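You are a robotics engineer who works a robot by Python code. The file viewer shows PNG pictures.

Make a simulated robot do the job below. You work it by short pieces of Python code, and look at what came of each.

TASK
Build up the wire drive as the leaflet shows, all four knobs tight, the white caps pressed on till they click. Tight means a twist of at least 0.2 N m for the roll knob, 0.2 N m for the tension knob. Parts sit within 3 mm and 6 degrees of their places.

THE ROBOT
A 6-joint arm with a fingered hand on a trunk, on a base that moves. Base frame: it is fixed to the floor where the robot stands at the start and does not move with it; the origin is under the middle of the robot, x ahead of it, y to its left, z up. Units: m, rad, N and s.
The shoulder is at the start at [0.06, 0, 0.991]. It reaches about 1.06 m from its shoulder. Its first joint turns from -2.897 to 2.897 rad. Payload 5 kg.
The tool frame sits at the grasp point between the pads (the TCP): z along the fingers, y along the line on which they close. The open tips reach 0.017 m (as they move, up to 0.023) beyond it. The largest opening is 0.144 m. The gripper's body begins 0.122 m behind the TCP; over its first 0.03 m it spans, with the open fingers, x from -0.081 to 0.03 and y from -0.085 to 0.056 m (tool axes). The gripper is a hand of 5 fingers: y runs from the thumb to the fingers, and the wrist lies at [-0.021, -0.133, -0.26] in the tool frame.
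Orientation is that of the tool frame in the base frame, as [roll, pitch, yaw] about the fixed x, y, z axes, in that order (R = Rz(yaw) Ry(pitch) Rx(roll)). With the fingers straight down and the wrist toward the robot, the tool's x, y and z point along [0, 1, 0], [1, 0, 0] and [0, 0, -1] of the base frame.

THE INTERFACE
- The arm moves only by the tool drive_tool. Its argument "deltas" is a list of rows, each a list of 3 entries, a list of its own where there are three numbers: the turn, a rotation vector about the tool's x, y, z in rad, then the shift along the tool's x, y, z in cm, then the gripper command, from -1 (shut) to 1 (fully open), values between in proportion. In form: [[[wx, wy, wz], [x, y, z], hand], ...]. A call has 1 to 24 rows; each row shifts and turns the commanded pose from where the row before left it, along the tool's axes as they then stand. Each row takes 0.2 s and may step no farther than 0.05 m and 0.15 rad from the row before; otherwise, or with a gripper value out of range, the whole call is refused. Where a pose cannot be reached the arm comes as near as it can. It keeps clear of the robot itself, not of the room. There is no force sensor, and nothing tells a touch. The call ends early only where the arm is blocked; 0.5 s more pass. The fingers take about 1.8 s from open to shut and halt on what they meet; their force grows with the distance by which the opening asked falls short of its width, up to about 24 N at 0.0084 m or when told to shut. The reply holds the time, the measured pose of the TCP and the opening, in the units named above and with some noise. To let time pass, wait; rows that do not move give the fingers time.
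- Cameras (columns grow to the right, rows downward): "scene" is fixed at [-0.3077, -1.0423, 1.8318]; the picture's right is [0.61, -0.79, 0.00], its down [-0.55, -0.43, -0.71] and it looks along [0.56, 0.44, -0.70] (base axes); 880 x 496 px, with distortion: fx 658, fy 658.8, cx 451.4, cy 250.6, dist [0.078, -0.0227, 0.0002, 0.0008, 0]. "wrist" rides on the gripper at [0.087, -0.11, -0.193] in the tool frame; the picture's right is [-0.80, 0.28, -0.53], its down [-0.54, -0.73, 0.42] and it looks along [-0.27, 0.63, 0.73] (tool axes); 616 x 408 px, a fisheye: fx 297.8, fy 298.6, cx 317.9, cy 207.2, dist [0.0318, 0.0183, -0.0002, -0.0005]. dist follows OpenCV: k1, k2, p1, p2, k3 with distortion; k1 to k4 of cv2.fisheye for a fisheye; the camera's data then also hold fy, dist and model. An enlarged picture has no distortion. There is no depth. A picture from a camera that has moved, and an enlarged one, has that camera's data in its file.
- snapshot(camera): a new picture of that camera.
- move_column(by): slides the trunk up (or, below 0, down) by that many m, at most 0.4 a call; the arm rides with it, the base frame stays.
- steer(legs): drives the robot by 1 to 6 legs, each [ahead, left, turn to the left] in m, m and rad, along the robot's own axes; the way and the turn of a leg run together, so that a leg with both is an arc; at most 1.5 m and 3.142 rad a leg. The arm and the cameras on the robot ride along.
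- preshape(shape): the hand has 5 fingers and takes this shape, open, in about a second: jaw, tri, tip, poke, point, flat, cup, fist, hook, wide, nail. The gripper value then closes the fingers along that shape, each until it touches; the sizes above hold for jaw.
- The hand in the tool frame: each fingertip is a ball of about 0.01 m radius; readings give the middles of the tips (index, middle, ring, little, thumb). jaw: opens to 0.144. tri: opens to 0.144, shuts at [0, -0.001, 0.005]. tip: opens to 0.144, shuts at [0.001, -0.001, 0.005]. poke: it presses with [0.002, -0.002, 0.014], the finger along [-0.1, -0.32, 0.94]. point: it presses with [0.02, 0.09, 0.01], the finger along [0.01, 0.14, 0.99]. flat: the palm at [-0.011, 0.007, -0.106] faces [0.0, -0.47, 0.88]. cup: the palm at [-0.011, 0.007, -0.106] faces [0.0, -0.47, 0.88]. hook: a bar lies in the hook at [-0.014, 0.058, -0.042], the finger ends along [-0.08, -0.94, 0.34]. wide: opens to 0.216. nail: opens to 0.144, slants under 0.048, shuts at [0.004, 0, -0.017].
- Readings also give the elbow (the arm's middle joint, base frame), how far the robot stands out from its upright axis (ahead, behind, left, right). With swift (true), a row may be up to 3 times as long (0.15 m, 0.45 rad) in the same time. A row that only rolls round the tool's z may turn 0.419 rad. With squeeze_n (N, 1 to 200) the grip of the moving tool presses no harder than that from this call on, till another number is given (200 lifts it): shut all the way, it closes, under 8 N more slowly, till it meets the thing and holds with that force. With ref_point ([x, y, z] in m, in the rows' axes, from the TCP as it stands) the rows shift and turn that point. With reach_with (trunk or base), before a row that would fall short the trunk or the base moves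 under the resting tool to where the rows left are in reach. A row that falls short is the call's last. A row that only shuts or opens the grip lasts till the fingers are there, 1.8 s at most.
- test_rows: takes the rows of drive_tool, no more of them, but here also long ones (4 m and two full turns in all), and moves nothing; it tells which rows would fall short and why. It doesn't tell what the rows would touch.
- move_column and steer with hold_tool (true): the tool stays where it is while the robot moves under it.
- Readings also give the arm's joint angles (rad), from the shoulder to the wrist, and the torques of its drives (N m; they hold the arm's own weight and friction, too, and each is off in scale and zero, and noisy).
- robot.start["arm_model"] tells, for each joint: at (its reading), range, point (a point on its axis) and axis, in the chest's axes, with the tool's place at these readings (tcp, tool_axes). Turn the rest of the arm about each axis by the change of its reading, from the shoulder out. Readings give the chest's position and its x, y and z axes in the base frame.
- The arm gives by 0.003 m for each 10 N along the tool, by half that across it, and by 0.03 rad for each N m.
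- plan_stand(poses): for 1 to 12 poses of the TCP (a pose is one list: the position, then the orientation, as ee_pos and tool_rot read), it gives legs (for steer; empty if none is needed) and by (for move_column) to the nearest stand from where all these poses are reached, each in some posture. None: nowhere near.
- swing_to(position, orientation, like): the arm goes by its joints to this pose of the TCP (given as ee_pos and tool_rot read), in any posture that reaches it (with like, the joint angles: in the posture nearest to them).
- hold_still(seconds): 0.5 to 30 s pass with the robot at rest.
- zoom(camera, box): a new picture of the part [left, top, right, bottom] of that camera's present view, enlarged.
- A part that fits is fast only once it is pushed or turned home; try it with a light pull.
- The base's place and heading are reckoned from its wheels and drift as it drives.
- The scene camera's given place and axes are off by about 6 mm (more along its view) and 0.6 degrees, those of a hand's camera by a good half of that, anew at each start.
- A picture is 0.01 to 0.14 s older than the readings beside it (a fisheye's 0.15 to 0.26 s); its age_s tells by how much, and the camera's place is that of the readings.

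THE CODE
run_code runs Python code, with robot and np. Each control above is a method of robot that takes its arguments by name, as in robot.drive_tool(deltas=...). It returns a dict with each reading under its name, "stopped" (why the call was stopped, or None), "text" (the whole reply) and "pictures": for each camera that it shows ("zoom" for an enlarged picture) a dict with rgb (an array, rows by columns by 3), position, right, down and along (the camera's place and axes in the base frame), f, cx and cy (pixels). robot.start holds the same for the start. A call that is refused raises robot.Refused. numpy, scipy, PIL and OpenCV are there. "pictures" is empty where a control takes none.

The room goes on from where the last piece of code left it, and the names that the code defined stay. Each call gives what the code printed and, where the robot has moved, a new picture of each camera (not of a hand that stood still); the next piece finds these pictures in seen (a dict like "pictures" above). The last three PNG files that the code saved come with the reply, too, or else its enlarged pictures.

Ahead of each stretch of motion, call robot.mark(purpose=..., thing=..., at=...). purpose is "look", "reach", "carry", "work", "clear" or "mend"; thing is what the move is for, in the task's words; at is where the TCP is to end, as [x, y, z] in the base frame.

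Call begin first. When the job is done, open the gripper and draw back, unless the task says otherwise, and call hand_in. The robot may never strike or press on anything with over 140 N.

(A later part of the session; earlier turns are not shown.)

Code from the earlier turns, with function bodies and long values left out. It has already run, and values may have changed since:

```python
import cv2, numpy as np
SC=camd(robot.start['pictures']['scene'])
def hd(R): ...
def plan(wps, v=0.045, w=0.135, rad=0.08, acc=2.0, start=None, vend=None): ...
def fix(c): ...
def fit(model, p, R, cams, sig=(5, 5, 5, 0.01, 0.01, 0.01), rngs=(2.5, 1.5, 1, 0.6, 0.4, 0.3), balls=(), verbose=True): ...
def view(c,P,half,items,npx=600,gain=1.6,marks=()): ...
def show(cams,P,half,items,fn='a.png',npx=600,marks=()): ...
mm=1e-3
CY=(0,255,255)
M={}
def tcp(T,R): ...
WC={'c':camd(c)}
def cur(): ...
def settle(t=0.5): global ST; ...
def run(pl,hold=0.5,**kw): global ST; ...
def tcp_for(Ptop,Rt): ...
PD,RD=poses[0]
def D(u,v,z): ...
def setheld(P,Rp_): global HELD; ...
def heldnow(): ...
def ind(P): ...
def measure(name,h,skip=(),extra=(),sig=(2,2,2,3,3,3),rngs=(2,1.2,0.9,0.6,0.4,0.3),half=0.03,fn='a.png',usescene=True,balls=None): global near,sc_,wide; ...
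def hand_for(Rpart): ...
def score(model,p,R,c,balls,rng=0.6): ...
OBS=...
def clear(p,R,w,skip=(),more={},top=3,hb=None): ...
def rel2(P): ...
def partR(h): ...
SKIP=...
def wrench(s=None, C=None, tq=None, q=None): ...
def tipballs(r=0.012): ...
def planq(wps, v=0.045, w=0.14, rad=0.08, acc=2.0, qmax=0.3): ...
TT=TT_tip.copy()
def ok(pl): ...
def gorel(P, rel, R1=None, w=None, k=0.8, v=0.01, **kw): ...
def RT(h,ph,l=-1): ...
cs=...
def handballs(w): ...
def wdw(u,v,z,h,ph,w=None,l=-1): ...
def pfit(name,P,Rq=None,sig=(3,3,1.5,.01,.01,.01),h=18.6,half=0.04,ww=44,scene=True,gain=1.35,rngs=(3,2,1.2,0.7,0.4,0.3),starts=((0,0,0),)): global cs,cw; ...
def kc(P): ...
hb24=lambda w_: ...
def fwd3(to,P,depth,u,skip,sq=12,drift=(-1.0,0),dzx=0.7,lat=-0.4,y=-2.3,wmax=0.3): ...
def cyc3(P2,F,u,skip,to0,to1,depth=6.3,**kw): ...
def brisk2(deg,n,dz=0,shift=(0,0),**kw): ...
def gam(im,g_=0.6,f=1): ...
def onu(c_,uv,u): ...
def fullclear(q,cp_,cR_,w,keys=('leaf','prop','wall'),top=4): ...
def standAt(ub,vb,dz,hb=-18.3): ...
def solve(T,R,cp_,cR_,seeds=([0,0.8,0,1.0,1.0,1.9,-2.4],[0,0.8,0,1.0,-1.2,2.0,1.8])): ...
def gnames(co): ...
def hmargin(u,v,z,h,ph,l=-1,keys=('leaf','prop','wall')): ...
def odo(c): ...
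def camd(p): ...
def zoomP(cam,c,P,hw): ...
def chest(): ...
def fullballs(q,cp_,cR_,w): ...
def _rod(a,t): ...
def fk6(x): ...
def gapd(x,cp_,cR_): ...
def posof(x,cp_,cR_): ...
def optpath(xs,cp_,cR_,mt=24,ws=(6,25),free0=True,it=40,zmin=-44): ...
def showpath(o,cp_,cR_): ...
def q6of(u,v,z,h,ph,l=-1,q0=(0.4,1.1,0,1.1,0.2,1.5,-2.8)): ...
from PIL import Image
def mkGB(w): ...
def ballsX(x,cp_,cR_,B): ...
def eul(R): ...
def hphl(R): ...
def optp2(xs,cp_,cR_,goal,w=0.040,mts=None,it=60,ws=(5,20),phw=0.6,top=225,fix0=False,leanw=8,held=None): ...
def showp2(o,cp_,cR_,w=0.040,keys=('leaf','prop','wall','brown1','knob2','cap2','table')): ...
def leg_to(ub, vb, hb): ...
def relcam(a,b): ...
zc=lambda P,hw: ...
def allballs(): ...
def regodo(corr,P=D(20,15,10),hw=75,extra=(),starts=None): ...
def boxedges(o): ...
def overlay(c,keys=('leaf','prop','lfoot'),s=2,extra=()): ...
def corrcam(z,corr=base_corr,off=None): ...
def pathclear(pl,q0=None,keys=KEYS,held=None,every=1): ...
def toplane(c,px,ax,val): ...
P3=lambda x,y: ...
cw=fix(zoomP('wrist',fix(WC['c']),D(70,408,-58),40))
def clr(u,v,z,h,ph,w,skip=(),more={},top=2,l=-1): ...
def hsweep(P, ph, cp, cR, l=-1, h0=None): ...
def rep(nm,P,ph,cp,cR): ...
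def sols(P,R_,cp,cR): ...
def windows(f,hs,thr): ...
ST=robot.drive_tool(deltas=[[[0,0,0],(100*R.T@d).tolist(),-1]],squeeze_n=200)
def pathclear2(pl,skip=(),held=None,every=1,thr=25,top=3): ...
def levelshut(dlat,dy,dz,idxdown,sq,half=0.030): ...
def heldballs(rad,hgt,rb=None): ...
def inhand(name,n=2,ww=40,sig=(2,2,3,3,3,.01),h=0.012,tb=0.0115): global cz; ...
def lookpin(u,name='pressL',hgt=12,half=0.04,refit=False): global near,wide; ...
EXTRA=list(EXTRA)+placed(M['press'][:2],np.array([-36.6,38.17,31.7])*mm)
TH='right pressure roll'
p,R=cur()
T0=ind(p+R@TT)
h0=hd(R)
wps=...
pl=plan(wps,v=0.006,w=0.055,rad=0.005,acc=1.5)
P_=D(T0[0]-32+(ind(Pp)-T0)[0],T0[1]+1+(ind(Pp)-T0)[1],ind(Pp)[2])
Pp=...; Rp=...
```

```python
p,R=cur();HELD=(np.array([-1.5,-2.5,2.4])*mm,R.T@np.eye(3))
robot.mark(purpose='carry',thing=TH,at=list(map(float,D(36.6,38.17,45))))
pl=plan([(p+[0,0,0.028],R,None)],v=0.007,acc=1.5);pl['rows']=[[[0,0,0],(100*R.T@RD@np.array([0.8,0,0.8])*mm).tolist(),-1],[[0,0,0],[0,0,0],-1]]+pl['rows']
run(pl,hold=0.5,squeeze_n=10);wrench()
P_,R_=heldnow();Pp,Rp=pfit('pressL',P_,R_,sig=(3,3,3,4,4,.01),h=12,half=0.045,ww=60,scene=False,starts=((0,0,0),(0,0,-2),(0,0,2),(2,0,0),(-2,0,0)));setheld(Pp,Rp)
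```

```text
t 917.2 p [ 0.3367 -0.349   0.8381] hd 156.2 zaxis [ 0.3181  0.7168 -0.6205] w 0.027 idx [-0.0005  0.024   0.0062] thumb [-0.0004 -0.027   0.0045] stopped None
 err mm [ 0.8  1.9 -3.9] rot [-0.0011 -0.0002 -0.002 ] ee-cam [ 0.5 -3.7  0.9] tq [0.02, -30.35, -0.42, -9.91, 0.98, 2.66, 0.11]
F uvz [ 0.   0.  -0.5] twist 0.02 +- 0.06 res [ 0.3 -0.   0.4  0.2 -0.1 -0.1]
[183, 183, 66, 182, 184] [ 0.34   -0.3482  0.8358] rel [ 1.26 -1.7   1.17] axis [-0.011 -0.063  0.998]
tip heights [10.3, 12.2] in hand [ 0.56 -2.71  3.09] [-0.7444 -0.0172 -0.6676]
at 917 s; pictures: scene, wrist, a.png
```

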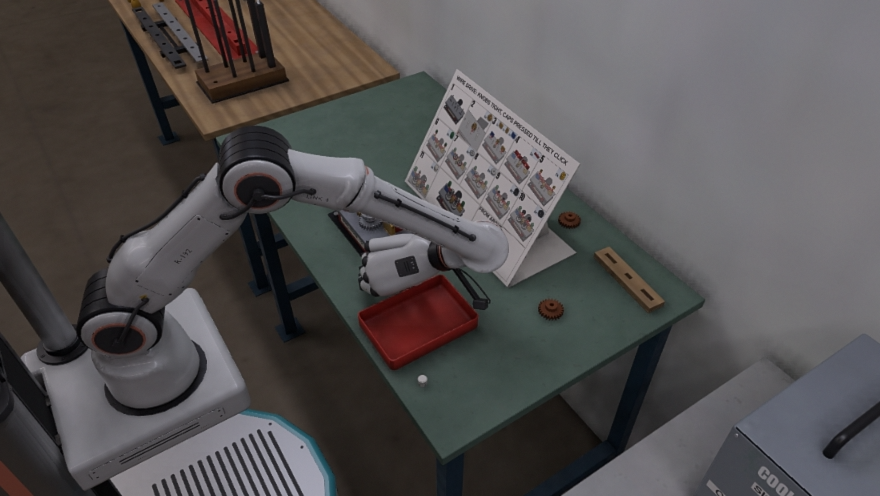

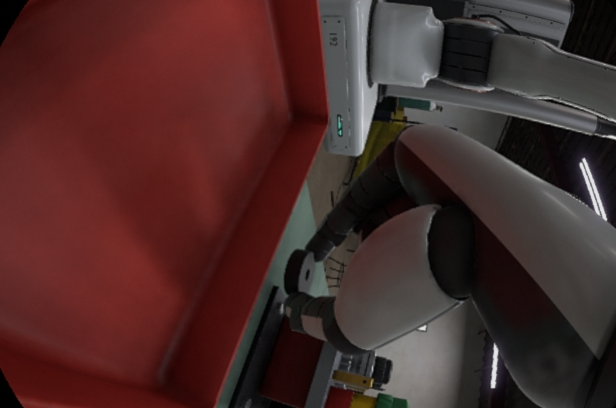

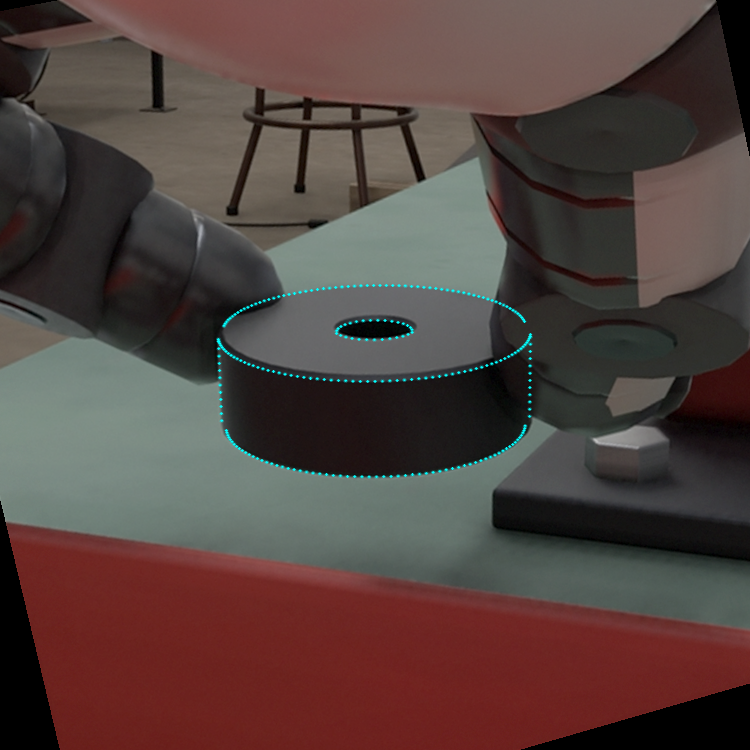

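```python
r0=[];ims=[]
for k in range(3):
    if k: settle(0.8)
    P_,R_=heldnow();cz=fix(zoomP('wrist',fix(WC['c']),P_-[0,0,0.006],45));d_=P_-cz['position'];d_/=np.linalg.norm(d_)
    a,b=fit(M['pressL'],P_,R_,[cz],sig=(1,1,1,3,3,.01),rngs=(1,0.6,0.4,0.25),balls=tipballs(0.0115),verbose=False);a=a-d_*((a-P_)@d_)
    p,R=cur();print(ST['time_s'],(R.T@(a-p)*1e3).round(2),(R.T@b[:,2]).round(4),ST['fingertips'][0],ST['fingertips'][4]);ims.append(view(cz,P_-[0,0,0.005],0.035,[],600,gain=2.2))
Image.fromarray(np.hstack(ims)).save('a.png')
```

```text
917.2 [ 0.63 -2.71  3.12] [-0.7442 -0.0192 -0.6677] [-0.0005, 0.024, 0.0062] [-0.0004, -0.027, 0.0045]
918.0 [ 0.62 -2.71  3.11] [-0.7441 -0.019  -0.6677] [-0.0005, 0.024, 0.0062] [-0.0004, -0.027, 0.0045]
918.8 [ 0.61 -2.71  3.11] [-0.7441 -0.0186 -0.6678] [-0.0005, 0.024, 0.0062] [-0.0004, -0.027, 0.0045]
at 919 s; pictures: scene, wrist, a.png
```

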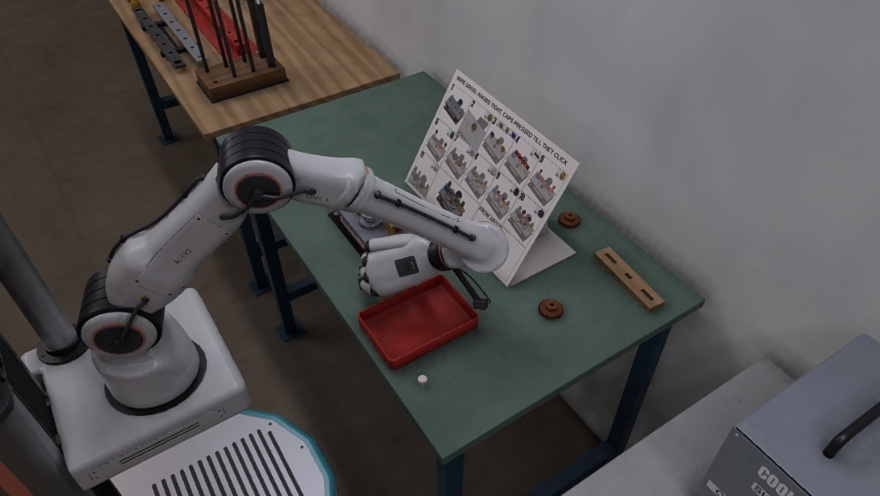

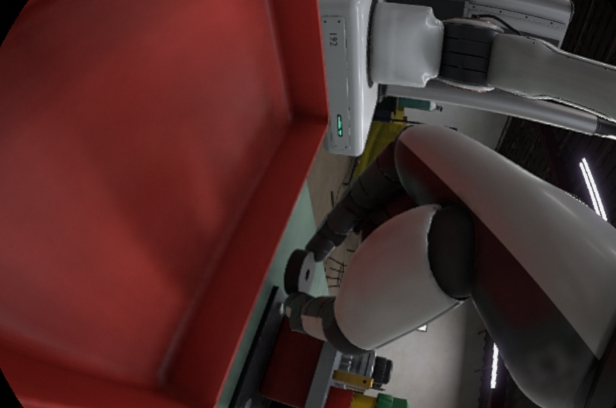

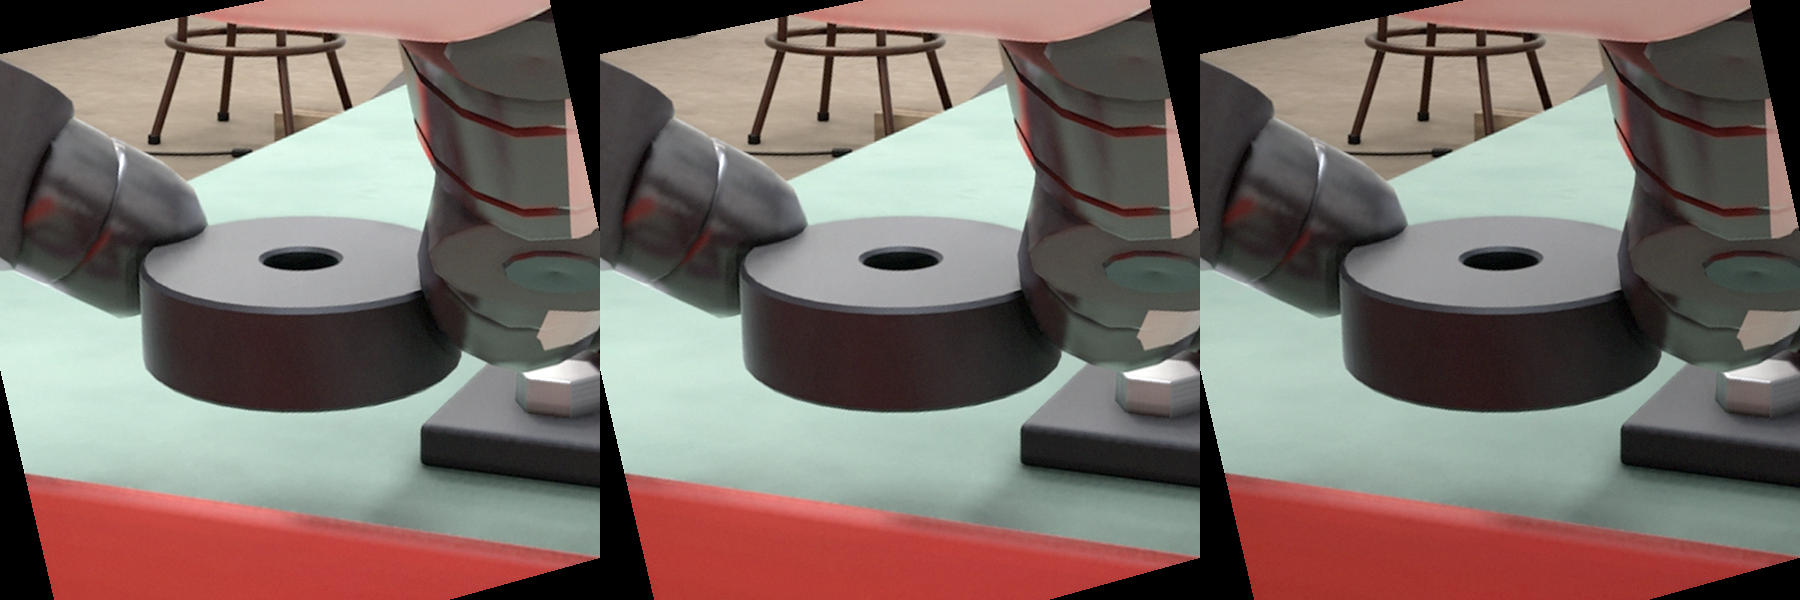

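```python
setheld(a,b);HBp=heldballs(0.0186,0.012)
def wph(u,v,z,h): R_=hand_for(partR(h));return (tcp_for(D(u,v,z),R_),R_,None)
for h in (-60,-65,-70,-75):
    Rt=hand_for(partR(h));print(h,hphl(Rt).round(0),[(zb,clear(tcp_for(D(36.6,38.17,zb+12),Rt),Rt,0.033,skip=('apR','knob2','rL','rR','press1'),hb=handballs,top=2),clear(tcp_for(D(36.6,38.17,zb+12),Rt),Rt,0.041,skip=('apR','knob2','rL','rR','press1'),hb=handballs,top=1)) for zb in (44,33)])
wps=[wph(150,-50,20,-195),wph(155,-50,70,-160),wph(140,-40,95,-110),wph(85,5,97,-75),wph(42,34,92,-66),wph(36.6,38.17,83,-66)]
pl=planq(wps,v=0.026,w=0.135,rad=0.025);q=pathclear2(pl,skip=['press1'],held=(0.033,HBp));print(len(pl['rows']))
```

```text
-60 [-59.  48.   2.] [(44, [(1.9, 'tnail', 'bkR'), (11.1, 'idx', 'kR')], [(2.4, 'thumb', 'bkR')]), (33, [(1.4, 'thumb', 'bkR'), (5.0, 'thumb', 'roR')], [(1.1, 'thumb', 'bkR')])]
-65 [-64.  48.   2.] [(44, [(4.5, 'tnail', 'bkR'), (8.7, 'idx', 'kR')], [(4.7, 'thumb', 'bkR')]), (33, [(3.6, 'thumb', 'bkR'), (5.5, 'tnail', 'roR')], [(3.6, 'thumb', 'bkR')])]
-70 [-69.  48.   2.] [(44, [(6.3, 'idx', 'kR'), (6.6, 'thumb', 'bkR')], [(5.3, 'idx', 'kR')]), (33, [(5.2, 'thumb', 'gM'), (5.7, 'thumb', 'bkR')], [(4.2, 'thumb', 'gM')])]
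-75 [-74.  48.   2.] [(44, [(4.1, 'idx', 'kR'), (8.7, 'thumb', 'bkR')], [(2.6, 'idx', 'kR')]), (33, [(4.1, 'idx', 'kR'), (4.7, 'thumb', 'gM')], [(2.6, 'idx', 'kR')])]
0 [141. -49. -29.] [157.  51.   0.] [ 0.36  0.68  1.54 -0.42  2.37  1.55] dq0.03  plate:20held
1 [144. -50. -10.] [161.  50.   1.] [ 0.34  0.66  1.51 -0.52  2.46  1.49] dq0.10  plate:11held
2 [148. -51.  15.] [165.  48.   1.] [ 0.32  0.64  1.47 -0.67  2.59  1.38] dq0.15  plate:17held
3 [150. -52.  28.] [173.  48.   1.] [ 0.28  0.66  1.39 -0.91  2.78  1.15] dq0.24  
4 [151. -52.  34.] [176.  48.   1.] [ 0.26  0.67  1.36 -1.08  2.86  0.98] dq0.17 ERR0.0218 
5 [151. -52.  34.] [177.  48.   1.] [ 0.26  0.67  1.36 -1.09  2.86  0.97] dq0.01 ERR0.0247 
6 [151. -52.  34.] [177.  48.   1.] [ 0.26  0.68  1.35 -1.1   2.86  0.96] dq0.01 ERR0.0277 
7 [151. -52.  34.] [177.  48.   1.] [ 0.26  0.68  1.35 -1.11  2.86  0.96] dq0.01 ERR0.0310 
8 [151. -52.  34.] [177.  48.   1.] [ 0.26  0.68  1.35 -1.12  2.86  0.94] dq0.01 ERR0.0346 
9 [151. -52.  35.] [177.  48.   1.] [ 0.26  0.68  1.35 -1.13  2.86  0.93] dq0.01 ERR0.0387 
10 [151. -52.  35.] [177.  48.   1.] [ 0.26  0.68  1.34 -1.15  2.86  0.92] dq0.01 ERR0.0433 
11 [151. -52.  35.] [177.  48.   1.] [ 0.26  0.68  1.34 -1.16  2.86  0.9 ] dq0.02 ERR0.0490 
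12 [151. -52.  35.] [178.  48.   1.] [ 0.26  0.68  1.34 -1.19  2.86  0.88] dq0.02 ERR0.0573 
13 [151. -52.  35.] [178.  48.   1.] [ 0.22  1.57  0.28 -2.86  2.86 -2.99] dq3.87 ERR0.9335 leaf:-48fore lfoot:21wris table:25wris
14 [151. -52.  36.] [178.  48.   1.] [ 0.27  1.93  0.28 -2.86  2.86 -3.  ] dq0.36 ERR0.9901 table:-9fore tray:21fore
15 [151. -52.  36.] [178.  48.   1.] [ 0.31  1.93  0.28 -2.86  2.86 -3.  ] dq0.04 ERR0.9933 table:-10fore tray:20fore
16 [151. -52.  36.] [178.  48.   1.] [ 0.32  1.93  0.28 -2.86  2.86 -3.  ] dq0.01 ERR0.9946 table:-10fore tray:20fore
17 [151. -52.  36.] [178.  48.   1.] [ 0.32  1.93  0.28 -2.86  2.86 -3.  ] dq0.01 ERR0.9950 table:-10fore tray:20fore
18 [152. -52.  43.] [-177.   48.    1.] [ 0.31  1.93  0.28 -2.86  2.86 -3.  ] dq0.01 ERR0.9887 table:-10fore tray:20fore
19 [153. -52.  54.] [-169.   48.    2.] [ 0.29  1.93  0.28 -2.86  2.86 -3.  ] dq0.02 ERR0.9784 table:-11fore tray:19fore
20 [153. -51.  63.] [-161.   48.    2.] [ 0.26  1.92  0.28 -2.86  2.86 -3.  ] dq0.03 ERR0.9679 table:-12fore tray:18fore
21 [152. -50.  69.] [-154.   48.    2.] [ 0.22  1.88  0.28 -2.86  2.86 -2.99] dq0.04 ERR0.9460 table:-33fore tray:-3fore
22 [151. -49.  74.] [-146.   48.    2.] [ 0.17  1.83  0.28 -2.86  2.86 -2.98] dq0.06 ERR0.9191 table:-55fore tray:-33fore
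23 [149. -48.  79.] [-138.   48.    2.] [ 0.12  1.77  0.28 -2.86  2.86 -2.97] dq0.06 ERR0.8911 table:-57fore tray:-34fore leaf:-3fore
24 [147. -46.  83.] [-131.   48.    2.] [ 0.07  1.71  0.28 -2.86  2.86 -2.97] dq0.06 ERR0.8635 table:-60w2 leaf:-41fore lfoot:-37fore
25 [145. -44.  86.] [-123.   48.    2.] [ 0.02  1.66  0.28 -2.86  2.86 -2.96] dq0.05 ERR0.8369 leaf:-47fore lfoot:-47wris table:-43wris
26 [141. -41.  89.] [-115.   48.    2.] [-0.03  1.61  0.28 -2.86  2.86 -2.95] dq0.05 ERR0.8114 leaf:-41fore kR:-10fore lfoot:-7wris
27 [137. -37.  92.] [-108.   48.    2.] [-0.08  1.55  0.28 -2.86  2.86 -2.94] dq0.05 ERR0.7870 leaf:-49w2 kR:-21fore slR:-2fore
28 [128. -30.  94.] [-100.   48.    2.] [-0.13  1.51  0.28 -2.86  2.86 -2.93] dq0.05 ERR0.7641 leaf:-53wris prop:-12wris kR:-0fore
29 [117. -20.  95.] [-93.  48.   2.] [-0.19  1.47  0.28 -2.86  2.86 -2.92] dq0.06 ERR0.7428 leaf:-49wris prop:-18wris
30 [105. -10.  95.] [-85.  48.   2.] [-0.24  1.43  0.28 -2.86  2.86 -2.91] dq0.05 ERR0.7225 leaf:-33wris prop:-20wris
31 [93. -1. 95.] [-77.  48.   2.] [-0.29  1.39  0.28 -2.86  2.86 -2.89] dq0.05 ERR0.7034 leaf:-9wris prop:9wris
32 [78. 11. 94.] [-72.  48.   2.] [-0.34  1.36  0.28 -2.86  2.86 -2.88] dq0.04 ERR0.6906 leaf:9wris
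33 [57. 26. 92.] [-67.  48.   2.] [-0.38  1.35  0.28 -2.86  2.86 -2.87] dq0.04 ERR0.6823 
34 [42. 36. 87.] [-65.  48.   2.] [-0.4   1.35  0.28 -2.86  2.86 -2.87] dq0.03 ERR0.6798 
35 [39. 38. 82.] [-65.  48.   2.] [-0.41  1.36  0.28 -2.86  2.86 -2.87] dq0.01 ERR0.6823 
36
at 919 s; pictures: none, as the robot has not moved
```

```python
wps=[wdw(152,-52,5,-200,44,l=0.5),wdw(160,-54,55,-172,28,l=0.5),wdw(150,-48,88,-125,26,l=0.5),wdw(100,-8,98,-85,40,l=1),wph(44,32,94,-70),wph(36.6,38.17,83,-69)]
pl=planq(wps,v=0.026,w=0.135,rad=0.025);q=pathclear2(pl,skip=['press1'],held=(0.033,HBp));print(len(pl['rows']))
```

```text
0 [142. -49. -29.] [157.  51.   0.] [ 0.36  0.68  1.55 -0.41  2.36  1.57] dq0.02  plate:21held
1 [147. -50. -11.] [159.  47.   0.] [ 0.34  0.63  1.54 -0.48  2.39  1.59] dq0.07  plate:14held
2 [152. -52.   9.] [162.  43.   1.] [ 0.31  0.6   1.51 -0.59  2.46  1.57] dq0.11  plate:19held
3 [154. -53.  20.] [169.  39.   2.] [ 0.26  0.58  1.47 -0.72  2.51  1.51] dq0.13  plate:25held
4 [156. -53.  32.] [176.  35.   2.] [ 0.21  0.57  1.44 -0.85  2.56  1.44] dq0.13  
5 [158. -53.  43.] [-178.   32.    1.] [ 0.15  0.55  1.42 -0.98  2.6   1.38] dq0.12  
6 [158. -53.  53.] [-172.   28.    1.] [ 0.1   0.53  1.41 -1.09  2.62  1.32] dq0.11  
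7 [157. -53.  60.] [-164.   28.    1.] [ 0.06  0.53  1.39 -1.18  2.64  1.21] dq0.11  
8 [156. -52.  66.] [-156.   27.    1.] [ 0.02  0.52  1.39 -1.25  2.64  1.12] dq0.09  
9 [155. -51.  71.] [-149.   27.    1.] [-0.02  0.5   1.4  -1.29  2.6   1.05] dq0.07  
10 [153. -50.  76.] [-141.   27.    1.] [-0.06  0.49  1.41 -1.32  2.55  1.  ] dq0.05  
11 [150. -48.  81.] [-134.   26.    1.] [-0.1   0.47  1.43 -1.34  2.49  0.97] dq0.06  
12 [146. -45.  85.] [-126.   26.    1.] [-0.14  0.44  1.45 -1.34  2.42  0.94] dq0.07  
13 [141. -40.  89.] [-119.   28.   -0.] [-0.17  0.46  1.44 -1.4   2.42  0.84] dq0.10  
14 [133. -35.  91.] [-112.   31.   -1.] [-0.21  0.48  1.41 -1.45  2.42  0.74] dq0.10  
15 [124. -27.  93.] [-105.   33.   -1.] [-0.25  0.5   1.39 -1.49  2.41  0.64] dq0.09  
16 [115. -20.  95.] [-98.  36.  -0.] [-0.29  0.52  1.37 -1.52  2.39  0.56] dq0.08  
17 [106. -13.  96.] [-90.  38.   0.] [-0.33  0.53  1.36 -1.54  2.35  0.49] dq0.07  
18 [93. -3. 97.] [-83.  41.   1.] [-0.37  0.56  1.33 -1.57  2.33  0.41] dq0.08  kR:25held
19 [73. 12. 95.] [-77.  44.   1.] [-0.41  0.62  1.26 -1.63  2.35  0.31] dq0.10  kR:19held
20 [54. 26. 93.] [-70.  47.   2.] [-0.46  0.67  1.2  -1.68  2.35  0.21] dq0.09  kR:17idx
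21 [42. 36. 87.] [-68.  48.   2.] [-0.48  0.72  1.15 -1.7   2.35  0.19] dq0.05  kR:13inai
22 [39. 38. 82.] [-68.  48.   2.] [-0.48  0.73  1.14 -1.69  2.35  0.19] dq0.01  kR:11inai bkR:22held
23
at 919 s; pictures: none, as the robot has not moved
```

```python
assert ok(pl);run(pl,hold=0.5)
SKIP_=SKIP
P_,R_=measure('pressL',0.012,skip=SKIP,extra=EXTRA,sig=(2,2,2,3,3,.01),half=0.05);print(HELD[0]*1e3)
```

```text
rows 23 ikerr 0.0000 maxdq 0.13 sv 0.055 q4 1.14..1.55 q [-0.48  0.73  0.    1.14 -1.69  2.35  0.19] leaf ('kn1', np.float64(0.124))
every row is in reach
t 925.3 p [ 0.4574 -0.2775  0.9554] hd -68.7 zaxis [-0.7011 -0.2569 -0.6651] w 0.0 idx [0.0017 0.0056 0.0062] thumb [ 0.0001 -0.0111  0.0042] stopped None
 err mm [ 1.3  0.2 -0. ] rot [0.0005 0.0035 0.0056] ee-cam [-0.3 -2.7  0.8] tq [0.14, -34.65, -0.61, -13.18, -2.69, -0.73, 0.15]
reg shift mm [ 0.28 -4.81 -1.55] deg [ 0.16  0.4  -0.  ] scores [2420, 1924, 1610, 1247, 1110]
fit [ 0.4551 -0.2801  0.9519] d mm [0.14 0.38 0.53] deg [-0.62  2.23  0.  ] inl [0.2, 0.09]
top [40.13 41.18 81.98] bottom [40.4  40.65 69.99] rel [0.7 2.4 1.8] axis [-0.023  0.045  0.999] yaw -116.7
[ 0.396  -3.0345  2.563 ]
at 929 s; pictures: scene, wrist, a.png
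```

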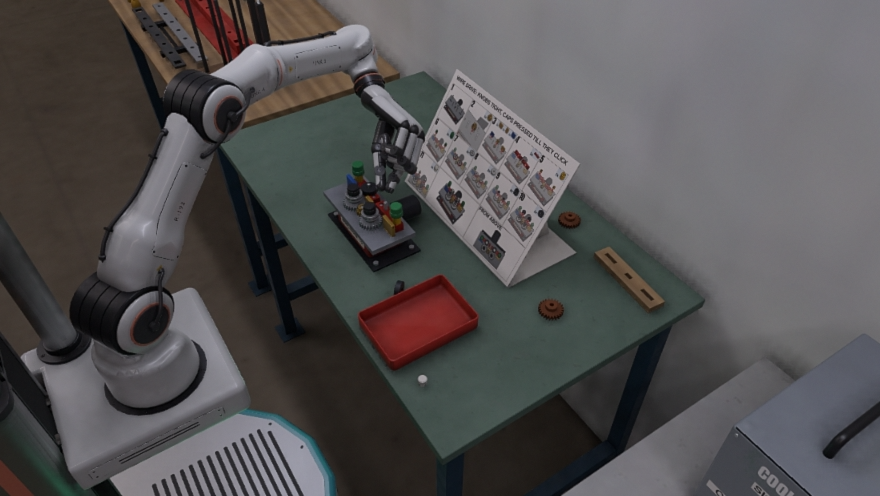

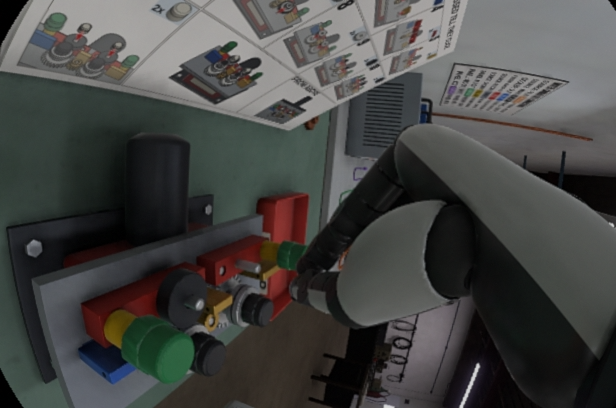

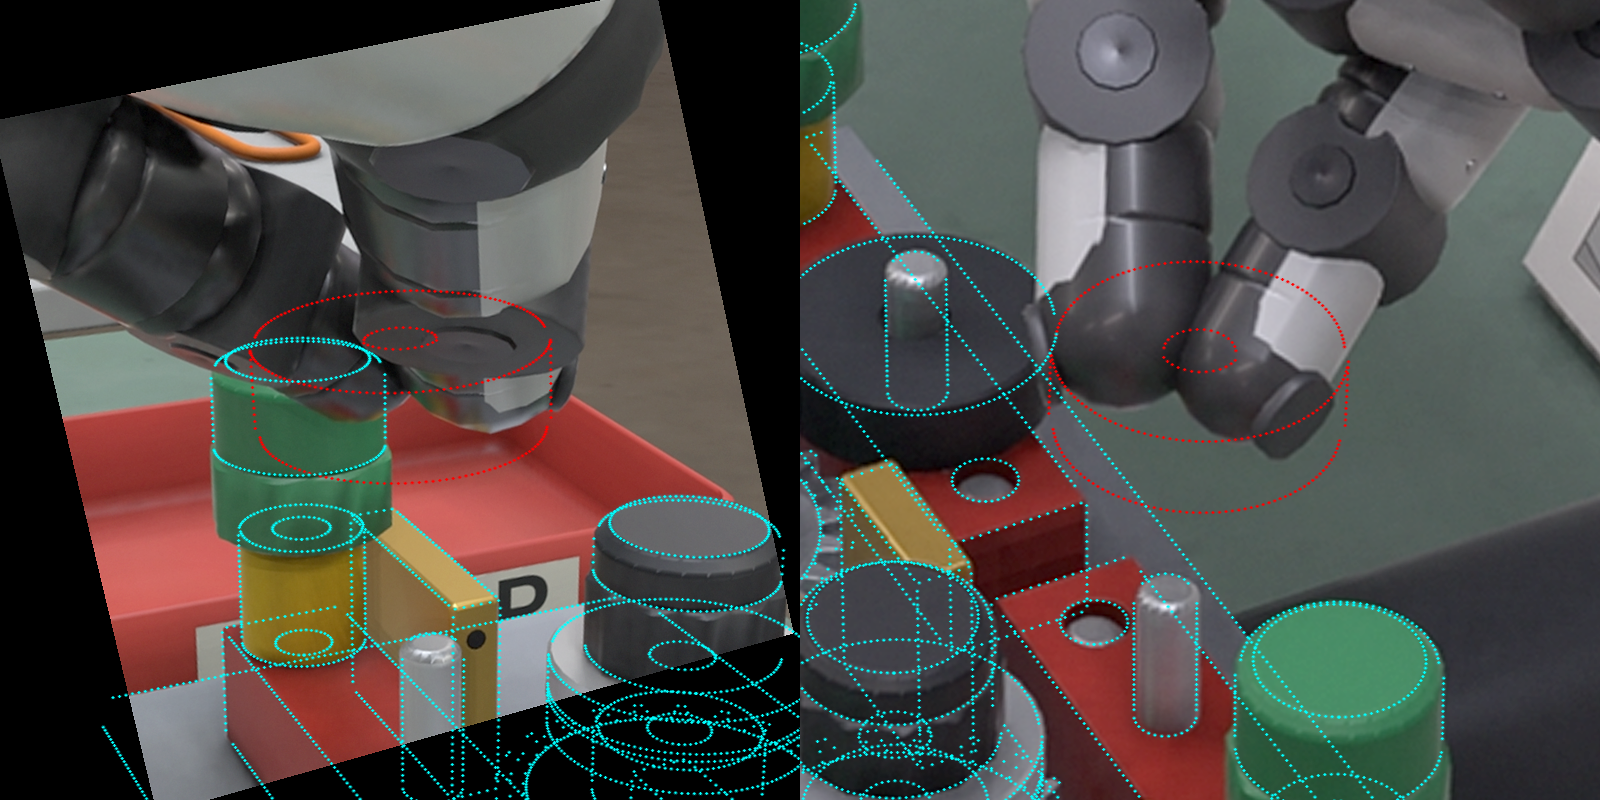

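```python
ims=[]
for k in range(2):
    if k: settle(1.0)
    z_=fix(robot.zoom(camera='scene',box=[326,246,472,328])['pictures']['zoom']);ims.append((255*(z_['rgb']/255.)**0.7).astype(np.uint8));print(ST['time_s'])
Image.fromarray(np.vstack(ims)).save('a.png');print(ims[0].shape)
```

```text
925.3
932.6
(497, 880, 3)
at 934 s; pictures: scene, wrist, a.png
```

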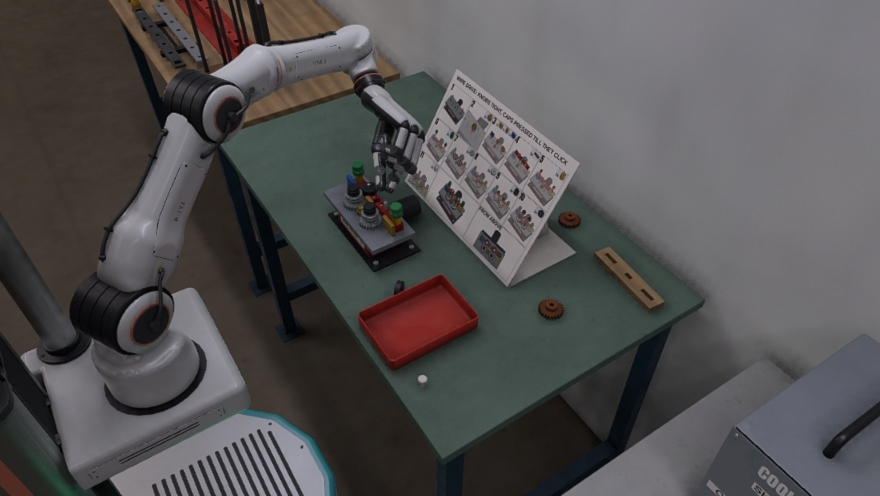

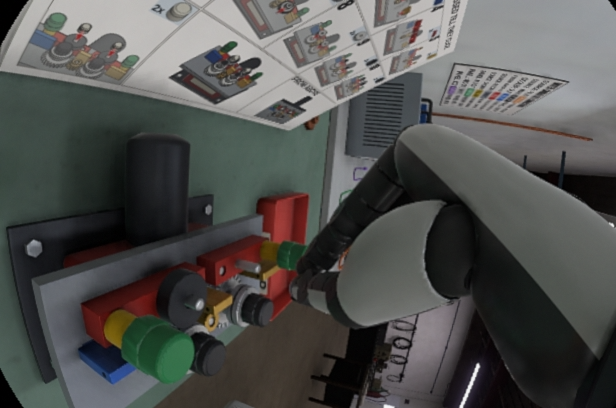

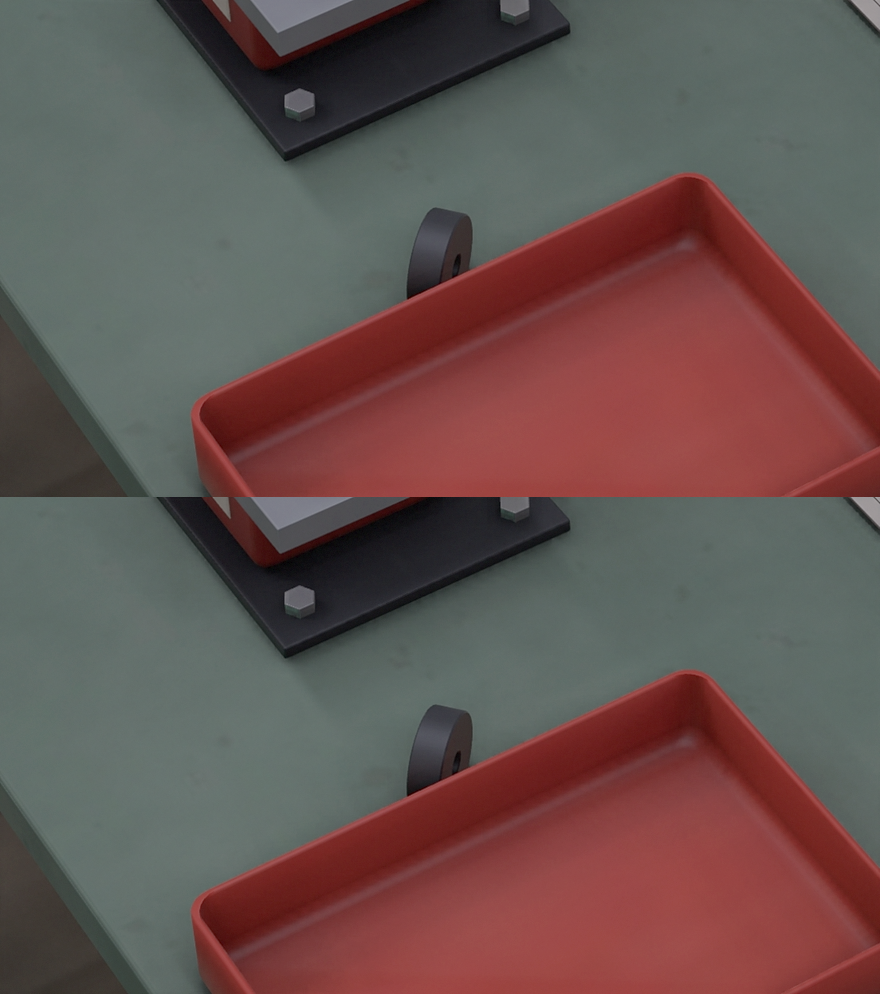

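```python
z_=fix(robot.zoom(camera='scene',box=[326,246,472,328])['pictures']['zoom'])
C0=toplane(z_,(440,260),2,-69.1+17.5);print(C0)
M['pressS']=[('c',0.01805,0.0,'back'),('c',0.01855,-0.0005,'front'),('s',0.01855,-0.001,-0.011),('c',0.01805,-0.012,'front'),('c',0.0045,-0.0005,'back')]
res=[]
for az in (30,40,50,60):
    n=RD@np.array([np.cos(np.radians(az)),np.sin(np.radians(az)),0]);n[2]=0;n/=np.linalg.norm(n);Rq=np.c_[np.cross([0,0,1.],n),[0,0,1.],n]
    a,b=fit(M['pressS'],D(*C0)+n*0.006,Rq,[z_],sig=(4,4,.05,.01,.01,8),rngs=(3,2,1.2,0.7,0.4),verbose=False);res.append((score(M['pressS'],a,b,z_,[]),a,b))
s,a,b=max(res,key=lambda r:r[0]);print([round(r[0]) for r in res]);n=RD.T@b[:,2];print('centre',ind(a-b[:,2]*0.006).round(1),'axis',n.round(3),np.degrees(np.arctan2(n[1],n[0])));PS,RS=a,b
tr=[toplane(z_,q_,2,-39).round(1) for q_ in [(215,394),(440,283),(680,175)]];print('tray wall',tr)
show([z_],a-b[:,2]*0.006,0.04,[(M['pressS'],a,b,CY)],npx=900)
```

```text
[195.5513 -25.1294 -51.6   ]
[140, 140, 140, 37]
centre [196.8 -26.  -51.6] axis [0.746 0.666 0.003] 41.72688770803041
tray wall [array([ 216.1, -122.1,  -39. ]), array([214.6, -35.7, -39. ]), array([216.9,  59.2, -39. ])]
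at 936 s; pictures: a.png
```

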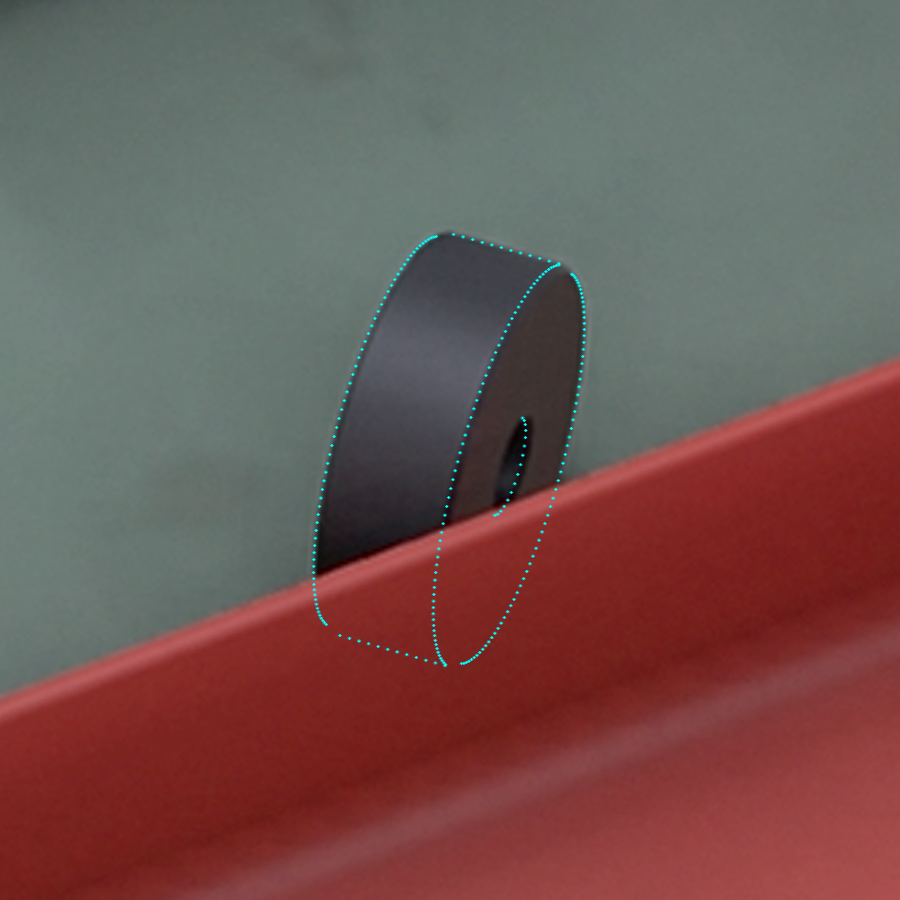

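```python
OBS['tray']=('b',np.array([283.5,-32.5,-54.07]),np.array([70.,100.,15.25]))
CS=ind(PS-RS[:,2]*0.006);nS=RD.T@RS[:,2];nS[2]=0;nS/=np.linalg.norm(nS);tS=np.array([-nS[1],nS[0],0]);print(CS,nS,tS)
res=[]
for h in (-66.6,-61,-56):
  for ph in (0,10,20,28):
    for l in (-14,-8,-1,6,12):
      for s,dz in ((14,0),(13,5),(11,9)):
        R_=RT(h,ph,l);T=CS+tS*s+np.array([0,0,dz])-nS*0.5
        c=clear(tcp(D(*T),R_),R_,0.019,skip=('press1','press2','knob2'),hb=handballs,top=2);res.append((c[0][0],h,ph,l,s,dz,c))
res.sort(key=lambda r:-r[0])
for r in res[:8]: print(r)
print()
for r in [r for r in res if r[1]==-66.6][:8]: print(r)
print()
for r in [r for r in res if r[1]==-66.6 and r[3]==-1][:5]: print(r)
```

```text
[196.7595 -26.0276 -51.5998] [0.7463 0.6656 0.    ] [-0.6656  0.7463  0.    ]
(6.1, -56, 20, -14, 13, 5, [(6.1, 'idx', 'tray'), (7.7, 'tnail', 'table')])
(5.4, -56, 10, -14, 13, 5, [(5.4, 'idx', 'tray'), (7.0, 'tnail', 'table')])
(5.3, -56, 20, -8, 13, 5, [(5.3, 'idx', 'tray'), (9.9, 'tnail', 'table')])
(5.2, -56, 28, -14, 11, 9, [(5.2, 'idx', 'tray'), (5.6, 'thumb', 'plate')])
(4.9, -56, 20, -8, 14, 0, [(4.9, 'tnail', 'table'), (6.0, 'idx', 'tray')])
(4.8, -56, 20, -14, 11, 9, [(4.8, 'idx', 'tray'), (11.7, 'tnail', 'table')])
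(4.7, -61, 20, -14, 13, 5, [(4.7, 'idx', 'tray'), (5.4, 'thumb', 'plate')])
(4.6, -61, 20, -8, 14, 0, [(4.6, 'idx', 'tray'), (4.9, 'tnail', 'table')])

(2.6, -66.6, 20, -8, 14, 0, [(2.6, 'idx', 'tray'), (3.1, 'thumb', 'plate')])
(2.5, -66.6, 10, -14, 13, 5, [(2.5, 'idx', 'tray'), (7.0, 'tnail', 'table')])
(2.2, -66.6, 20, -8, 13, 5, [(2.2, 'idx', 'tray'), (6.9, 'thumb', 'plate')])
(2.0, -66.6, 10, -14, 14, 0, [(2.0, 'tnail', 'table'), (2.8, 'idx', 'tray')])
(2.0, -66.6, 20, -14, 11, 9, [(2.0, 'idx', 'tray'), (4.8, 'thumb', 'plate')])
(1.6, -66.6, 0, -14, 13, 5, [(1.6, 'idx', 'tray'), (6.7, 'tnail', 'table')])
(1.5, -66.6, 10, -14, 11, 9, [(1.5, 'idx', 'tray'), (11.0, 'tnail', 'table')])
(1.5, -66.6, 28, -8, 11, 9, [(1.5, 'idx', 'tray'), (4.1, 'thumb', 'plate')])

(1.2, -66.6, 28, -1, 14, 0, [(1.2, 'idx', 'tray'), (3.4, 'thumb', 'plate')])
(1.1, -66.6, 28, -1, 13, 5, [(1.1, 'idx', 'tray'), (6.9, 'thumb', 'plate')])
(0.3, -66.6, 20, -1, 13, 5, [(0.3, 'idx', 'tray'), (12.4, 'inail', 'table')])
(0.2, -66.6, 28, -1, 11, 9, [(0.2, 'idx', 'tray'), (10.3, 'thumb', 'plate')])
(0.1, -66.6, 20, -1, 14, 0, [(0.1, 'idx', 'tray'), (7.4, 'inail', 'table')])
at 936 s; pictures: none, as the robot has not moved
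```

```python
OBS['press1']=('o',CS,np.array([17.,6.,17.5]),np.c_[tS,nS,[0,0,1.]])
TG=CS+tS*13+np.array([0,0,4.5]);print(TG)
wps=[wdw(70,25,105,-67,40,w=0.012),wdw(165,-5,75,-62,24,w=0.022,l=-6),wdw(TG[0]-6,TG[1]+4,TG[2]+34,-60,20,l=-8)]
pl=planq(wps,v=0.028,w=0.12,rad=0.03);q=pathclear2(pl);assert ok(pl)
robot.mark(purpose='mend',thing=TH,at=list(map(float,D(*TG))))
run(pl,hold=0.5)
def standfit(P,Rq,sig=(3,3,3,.01,.01,3),half=0.05,ww=55,starts=((0,0,0),),scene=True):
    global cw,cs
    cw=fix(zoomP('wrist',fix(WC['c']),P-Rq[:,2]*0.006,ww));res=[]
    if (cw['position']-P)@Rq[:,2]<0: P=P-Rq[:,2]*0.012;Rq=Rq@np.diag([-1.,1,-1])
    for s_ in starts:
        a,b=fit(M['pressS'],P+np.array(s_)*mm,Rq,[cw],sig=sig,rngs=(3,2,1.2,0.7,0.4,0.3),balls=tipballs(),verbose=False);res.append((score(M['pressS'],a,b,cw,tipballs()),a,b))
    _,a,b=max(res,key=lambda r:r[0]);C=a-b[:,2]*0.006;n=RD.T@b[:,2]
    print([round(r[0]) for r in res],'centre',ind(C).round(1),'rel',rel2(C),'axis',n.round(3),'az %.1f'%np.degrees(np.arctan2(n[1],n[0])))
    cams=[cw]
    if scene: cs=fix(zoomP('scene',fix(SC),C,73));cams.append(cs)
    Image.fromarray(np.hstack([view(c_,C,half,[(M['pressS'],a,b,CY)] if c_ is cw else [],750,gain=1.6) for c_ in cams])).save('a.png');return a,b,C
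ST7=((0,0,0),(3,0,0),(-3,0,0),(0,3,0),(0,-3,0),(0,0,3),(0,0,-3))
Pa,Ra,Ca=standfit(PS,RS,starts=ST7)
```

```text
[188.1069 -16.3254 -47.0998]
0 [43. 38. 85.] [-67.  47.   2.] [-0.47  0.7   1.17 -1.66  2.3   0.23] dq0.05  kR:14inai
1 [57. 31. 95.] [-67.  43.   0.] [-0.46  0.59  1.3  -1.58  2.17  0.35] dq0.13  kR:20idx
2 [ 80.  22. 100.] [-67.  39.  -1.] [-0.44  0.47  1.45 -1.49  2.01  0.49] dq0.16  kR:25idx
3 [103.  15.  95.] [-65.  34.  -3.] [-0.41  0.35  1.61 -1.42  1.82  0.64] dq0.19  
4 [126.   7.  87.] [-64.  31.  -4.] [-0.37  0.25  1.75 -1.37  1.66  0.75] dq0.16  
5 [149.   0.  79.] [-63.  27.  -5.] [-0.33  0.16  1.89 -1.34  1.49  0.86] dq0.16  
6 [165.  -5.  61.] [-62.  23.  -6.] [-0.3   0.1   2.   -1.33  1.35  0.97] dq0.14  
7 [172.  -8.  37.] [-61.  22.  -7.] [-0.28  0.1   2.06 -1.34  1.26  1.06] dq0.10  
8 [177. -10.  12.] [-61.  21.  -7.] [-0.27  0.11  2.12 -1.36  1.18  1.17] dq0.10  
9 [181. -12.  -7.] [-60.  20.  -8.] [-0.26  0.12  2.16 -1.39  1.12  1.25] dq0.08  press1:21thum
10 [182. -12. -13.] [-60.  20.  -8.] [-0.26  0.12  2.18 -1.4   1.1   1.27] dq0.03  press1:15thum tray:23inai plate:24thum
rows 11 ikerr 0.0000 maxdq 0.19 sv 0.072 q4 1.17..2.18 q [-0.26  0.12  0.    2.18 -1.4   1.1   1.27] leaf ('kn1', np.float64(0.128))
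every row is in reach
t 941.7 p [ 0.3601 -0.3993  0.8631] hd -57.3 zaxis [-0.2203 -0.2913 -0.9309] w 0.021 idx [0.0008 0.0217 0.0066] thumb [-0.0001 -0.0231  0.0042] stopped None
 err mm [-0.7 -1.6  1.6] rot [-0.0015 -0.0036 -0.    ] ee-cam [-1.8 -3.7  0.8] tq [-0.07, -20.26, -0.25, -13.24, -2.16, 0.47, 0.07]
[30, 32, 114, 117, 35, 34, 112] centre [192.4 -28.8 -51.9] rel [-17.    -7.48 -40.39] axis [-0.754 -0.657 -0.003] az -138.9
at 942 s; pictures: scene, wrist, a.png
```

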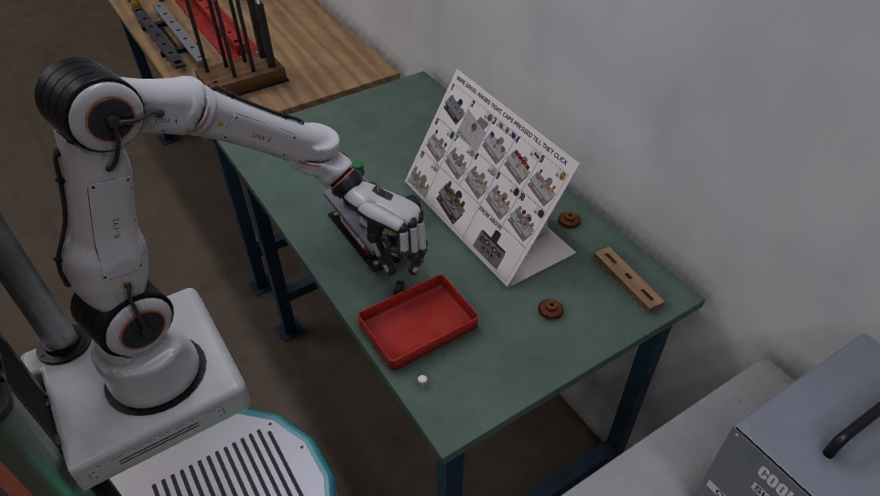

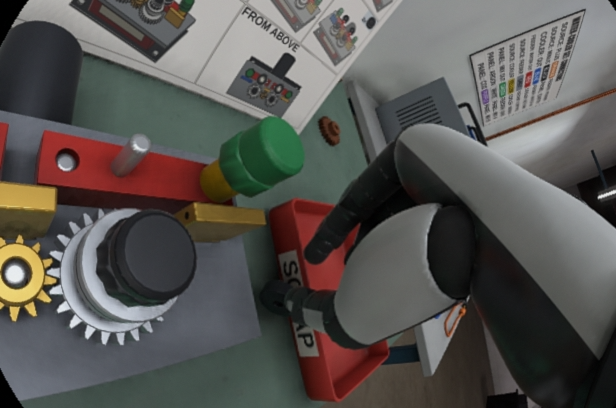

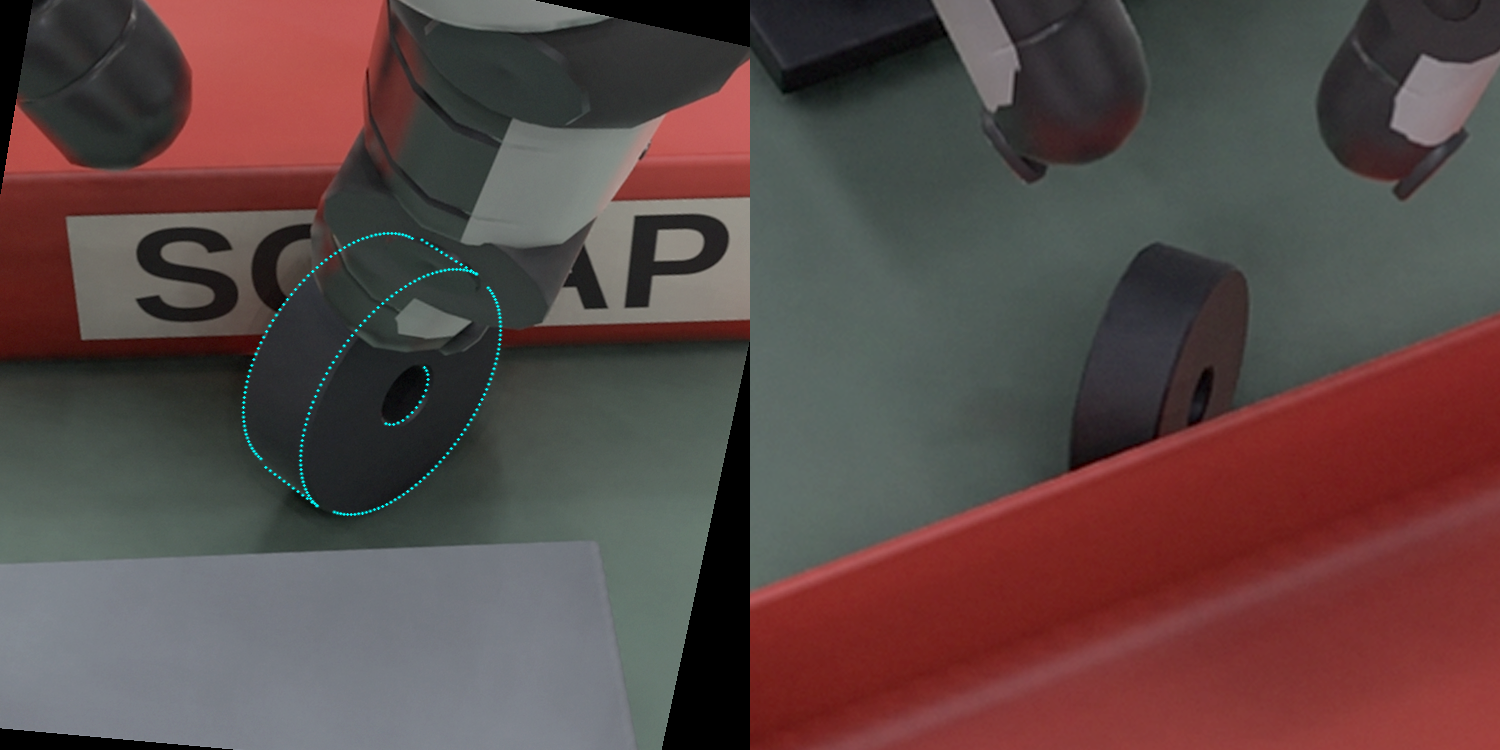

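```python
OFF=CS-ind(Ca);print(OFF)
R1=RT(-60,20,-8);e=np.r_[R1[:2,1],0];e/=np.linalg.norm(e)
T1=D(*(TG-OFF))-e*0.1*mm;p,R=cur();T0=p+R@TT;T1[:2]=T0[:2]+0.9*(T1[:2]-T0[:2])
pl=plan([(tcp(T1+[0,0,0.02],R1),R1,0.0185),(tcp(T1,R1),R1,None)],v=0.008,w=0.06,rad=0.006,acc=1.5)
for p_,R_ in zip(pl['P'],pl['R']): print(ind(p_+R_@TT).round(1),clear(p_+RD@OFF*mm,R_,0.021,skip=('press2','knob2'),hb=handballs,top=3))
run(pl,hold=0.5);wrench()
Pa,Ra,Ca=standfit(Pa,Ra,sig=(2,2,2,.01,.01,2),starts=ST7)
```

```text
[4.311  2.8075 0.2714]
[183.9 -12.4 -11.5] [(13.4, 'thumb', 'press1'), (21.6, 'inail', 'tray'), (29.6, 'thumb', 'plate')]
[183.8 -13.2 -13.5] [(11.8, 'thumb', 'press1'), (19.7, 'inail', 'tray'), (28.3, 'thumb', 'plate')]
[183.8 -15.5 -19.6] [(7.7, 'thumb', 'press1'), (14.2, 'inail', 'tray'), (24.9, 'thumb', 'plate')]
[183.7 -17.6 -25.7] [(5.1, 'thumb', 'press1'), (9.4, 'inail', 'tray'), (21.3, 'thumb', 'plate')]
[183.7 -18.5 -32.2] [(4.0, 'thumb', 'press1'), (6.3, 'inail', 'tray'), (17.5, 'thumb', 'plate')]
[183.7 -18.5 -38.7] [(3.6, 'idx', 'tray'), (4.0, 'thumb', 'press1'), (13.8, 'thumb', 'plate')]
[183.7 -18.5 -45.2] [(3.3, 'idx', 'tray'), (4.0, 'thumb', 'press1'), (10.4, 'thumb', 'plate')]
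[183.8 -18.5 -47.4] [(3.3, 'idx', 'tray'), (3.9, 'thumb', 'press1'), (9.0, 'thumb', 'plate')]
t 943.9 p [ 0.3525 -0.3952  0.8278] hd -57.3 zaxis [-0.2262 -0.2846 -0.9316] w 0.0191 idx [0.0012 0.0205 0.006 ] thumb [ 0.0002 -0.0213  0.004 ] stopped None
 err mm [-1.8  2.   0.5] rot [ 0.0053  0.0021 -0.0016] ee-cam [-0.5 -3.9 -1. ] tq [-0.08, -20.79, -0.68, -12.47, -1.98, 0.71, 0.06]
F uvz [ 0.2  0.  -0.3] twist 0.01 +- 0.05 res [ 0.4  0.2 -0.9  0.6 -0.1 -0.3]
[75, 75, 61, 74, 45, 40, 74] centre [192.6 -30.2 -50.8] rel [-13.82  -0.88  -4.  ] axis [-0.756 -0.654 -0.003] az -139.1
at 944 s; pictures: scene, wrist, a.png
```

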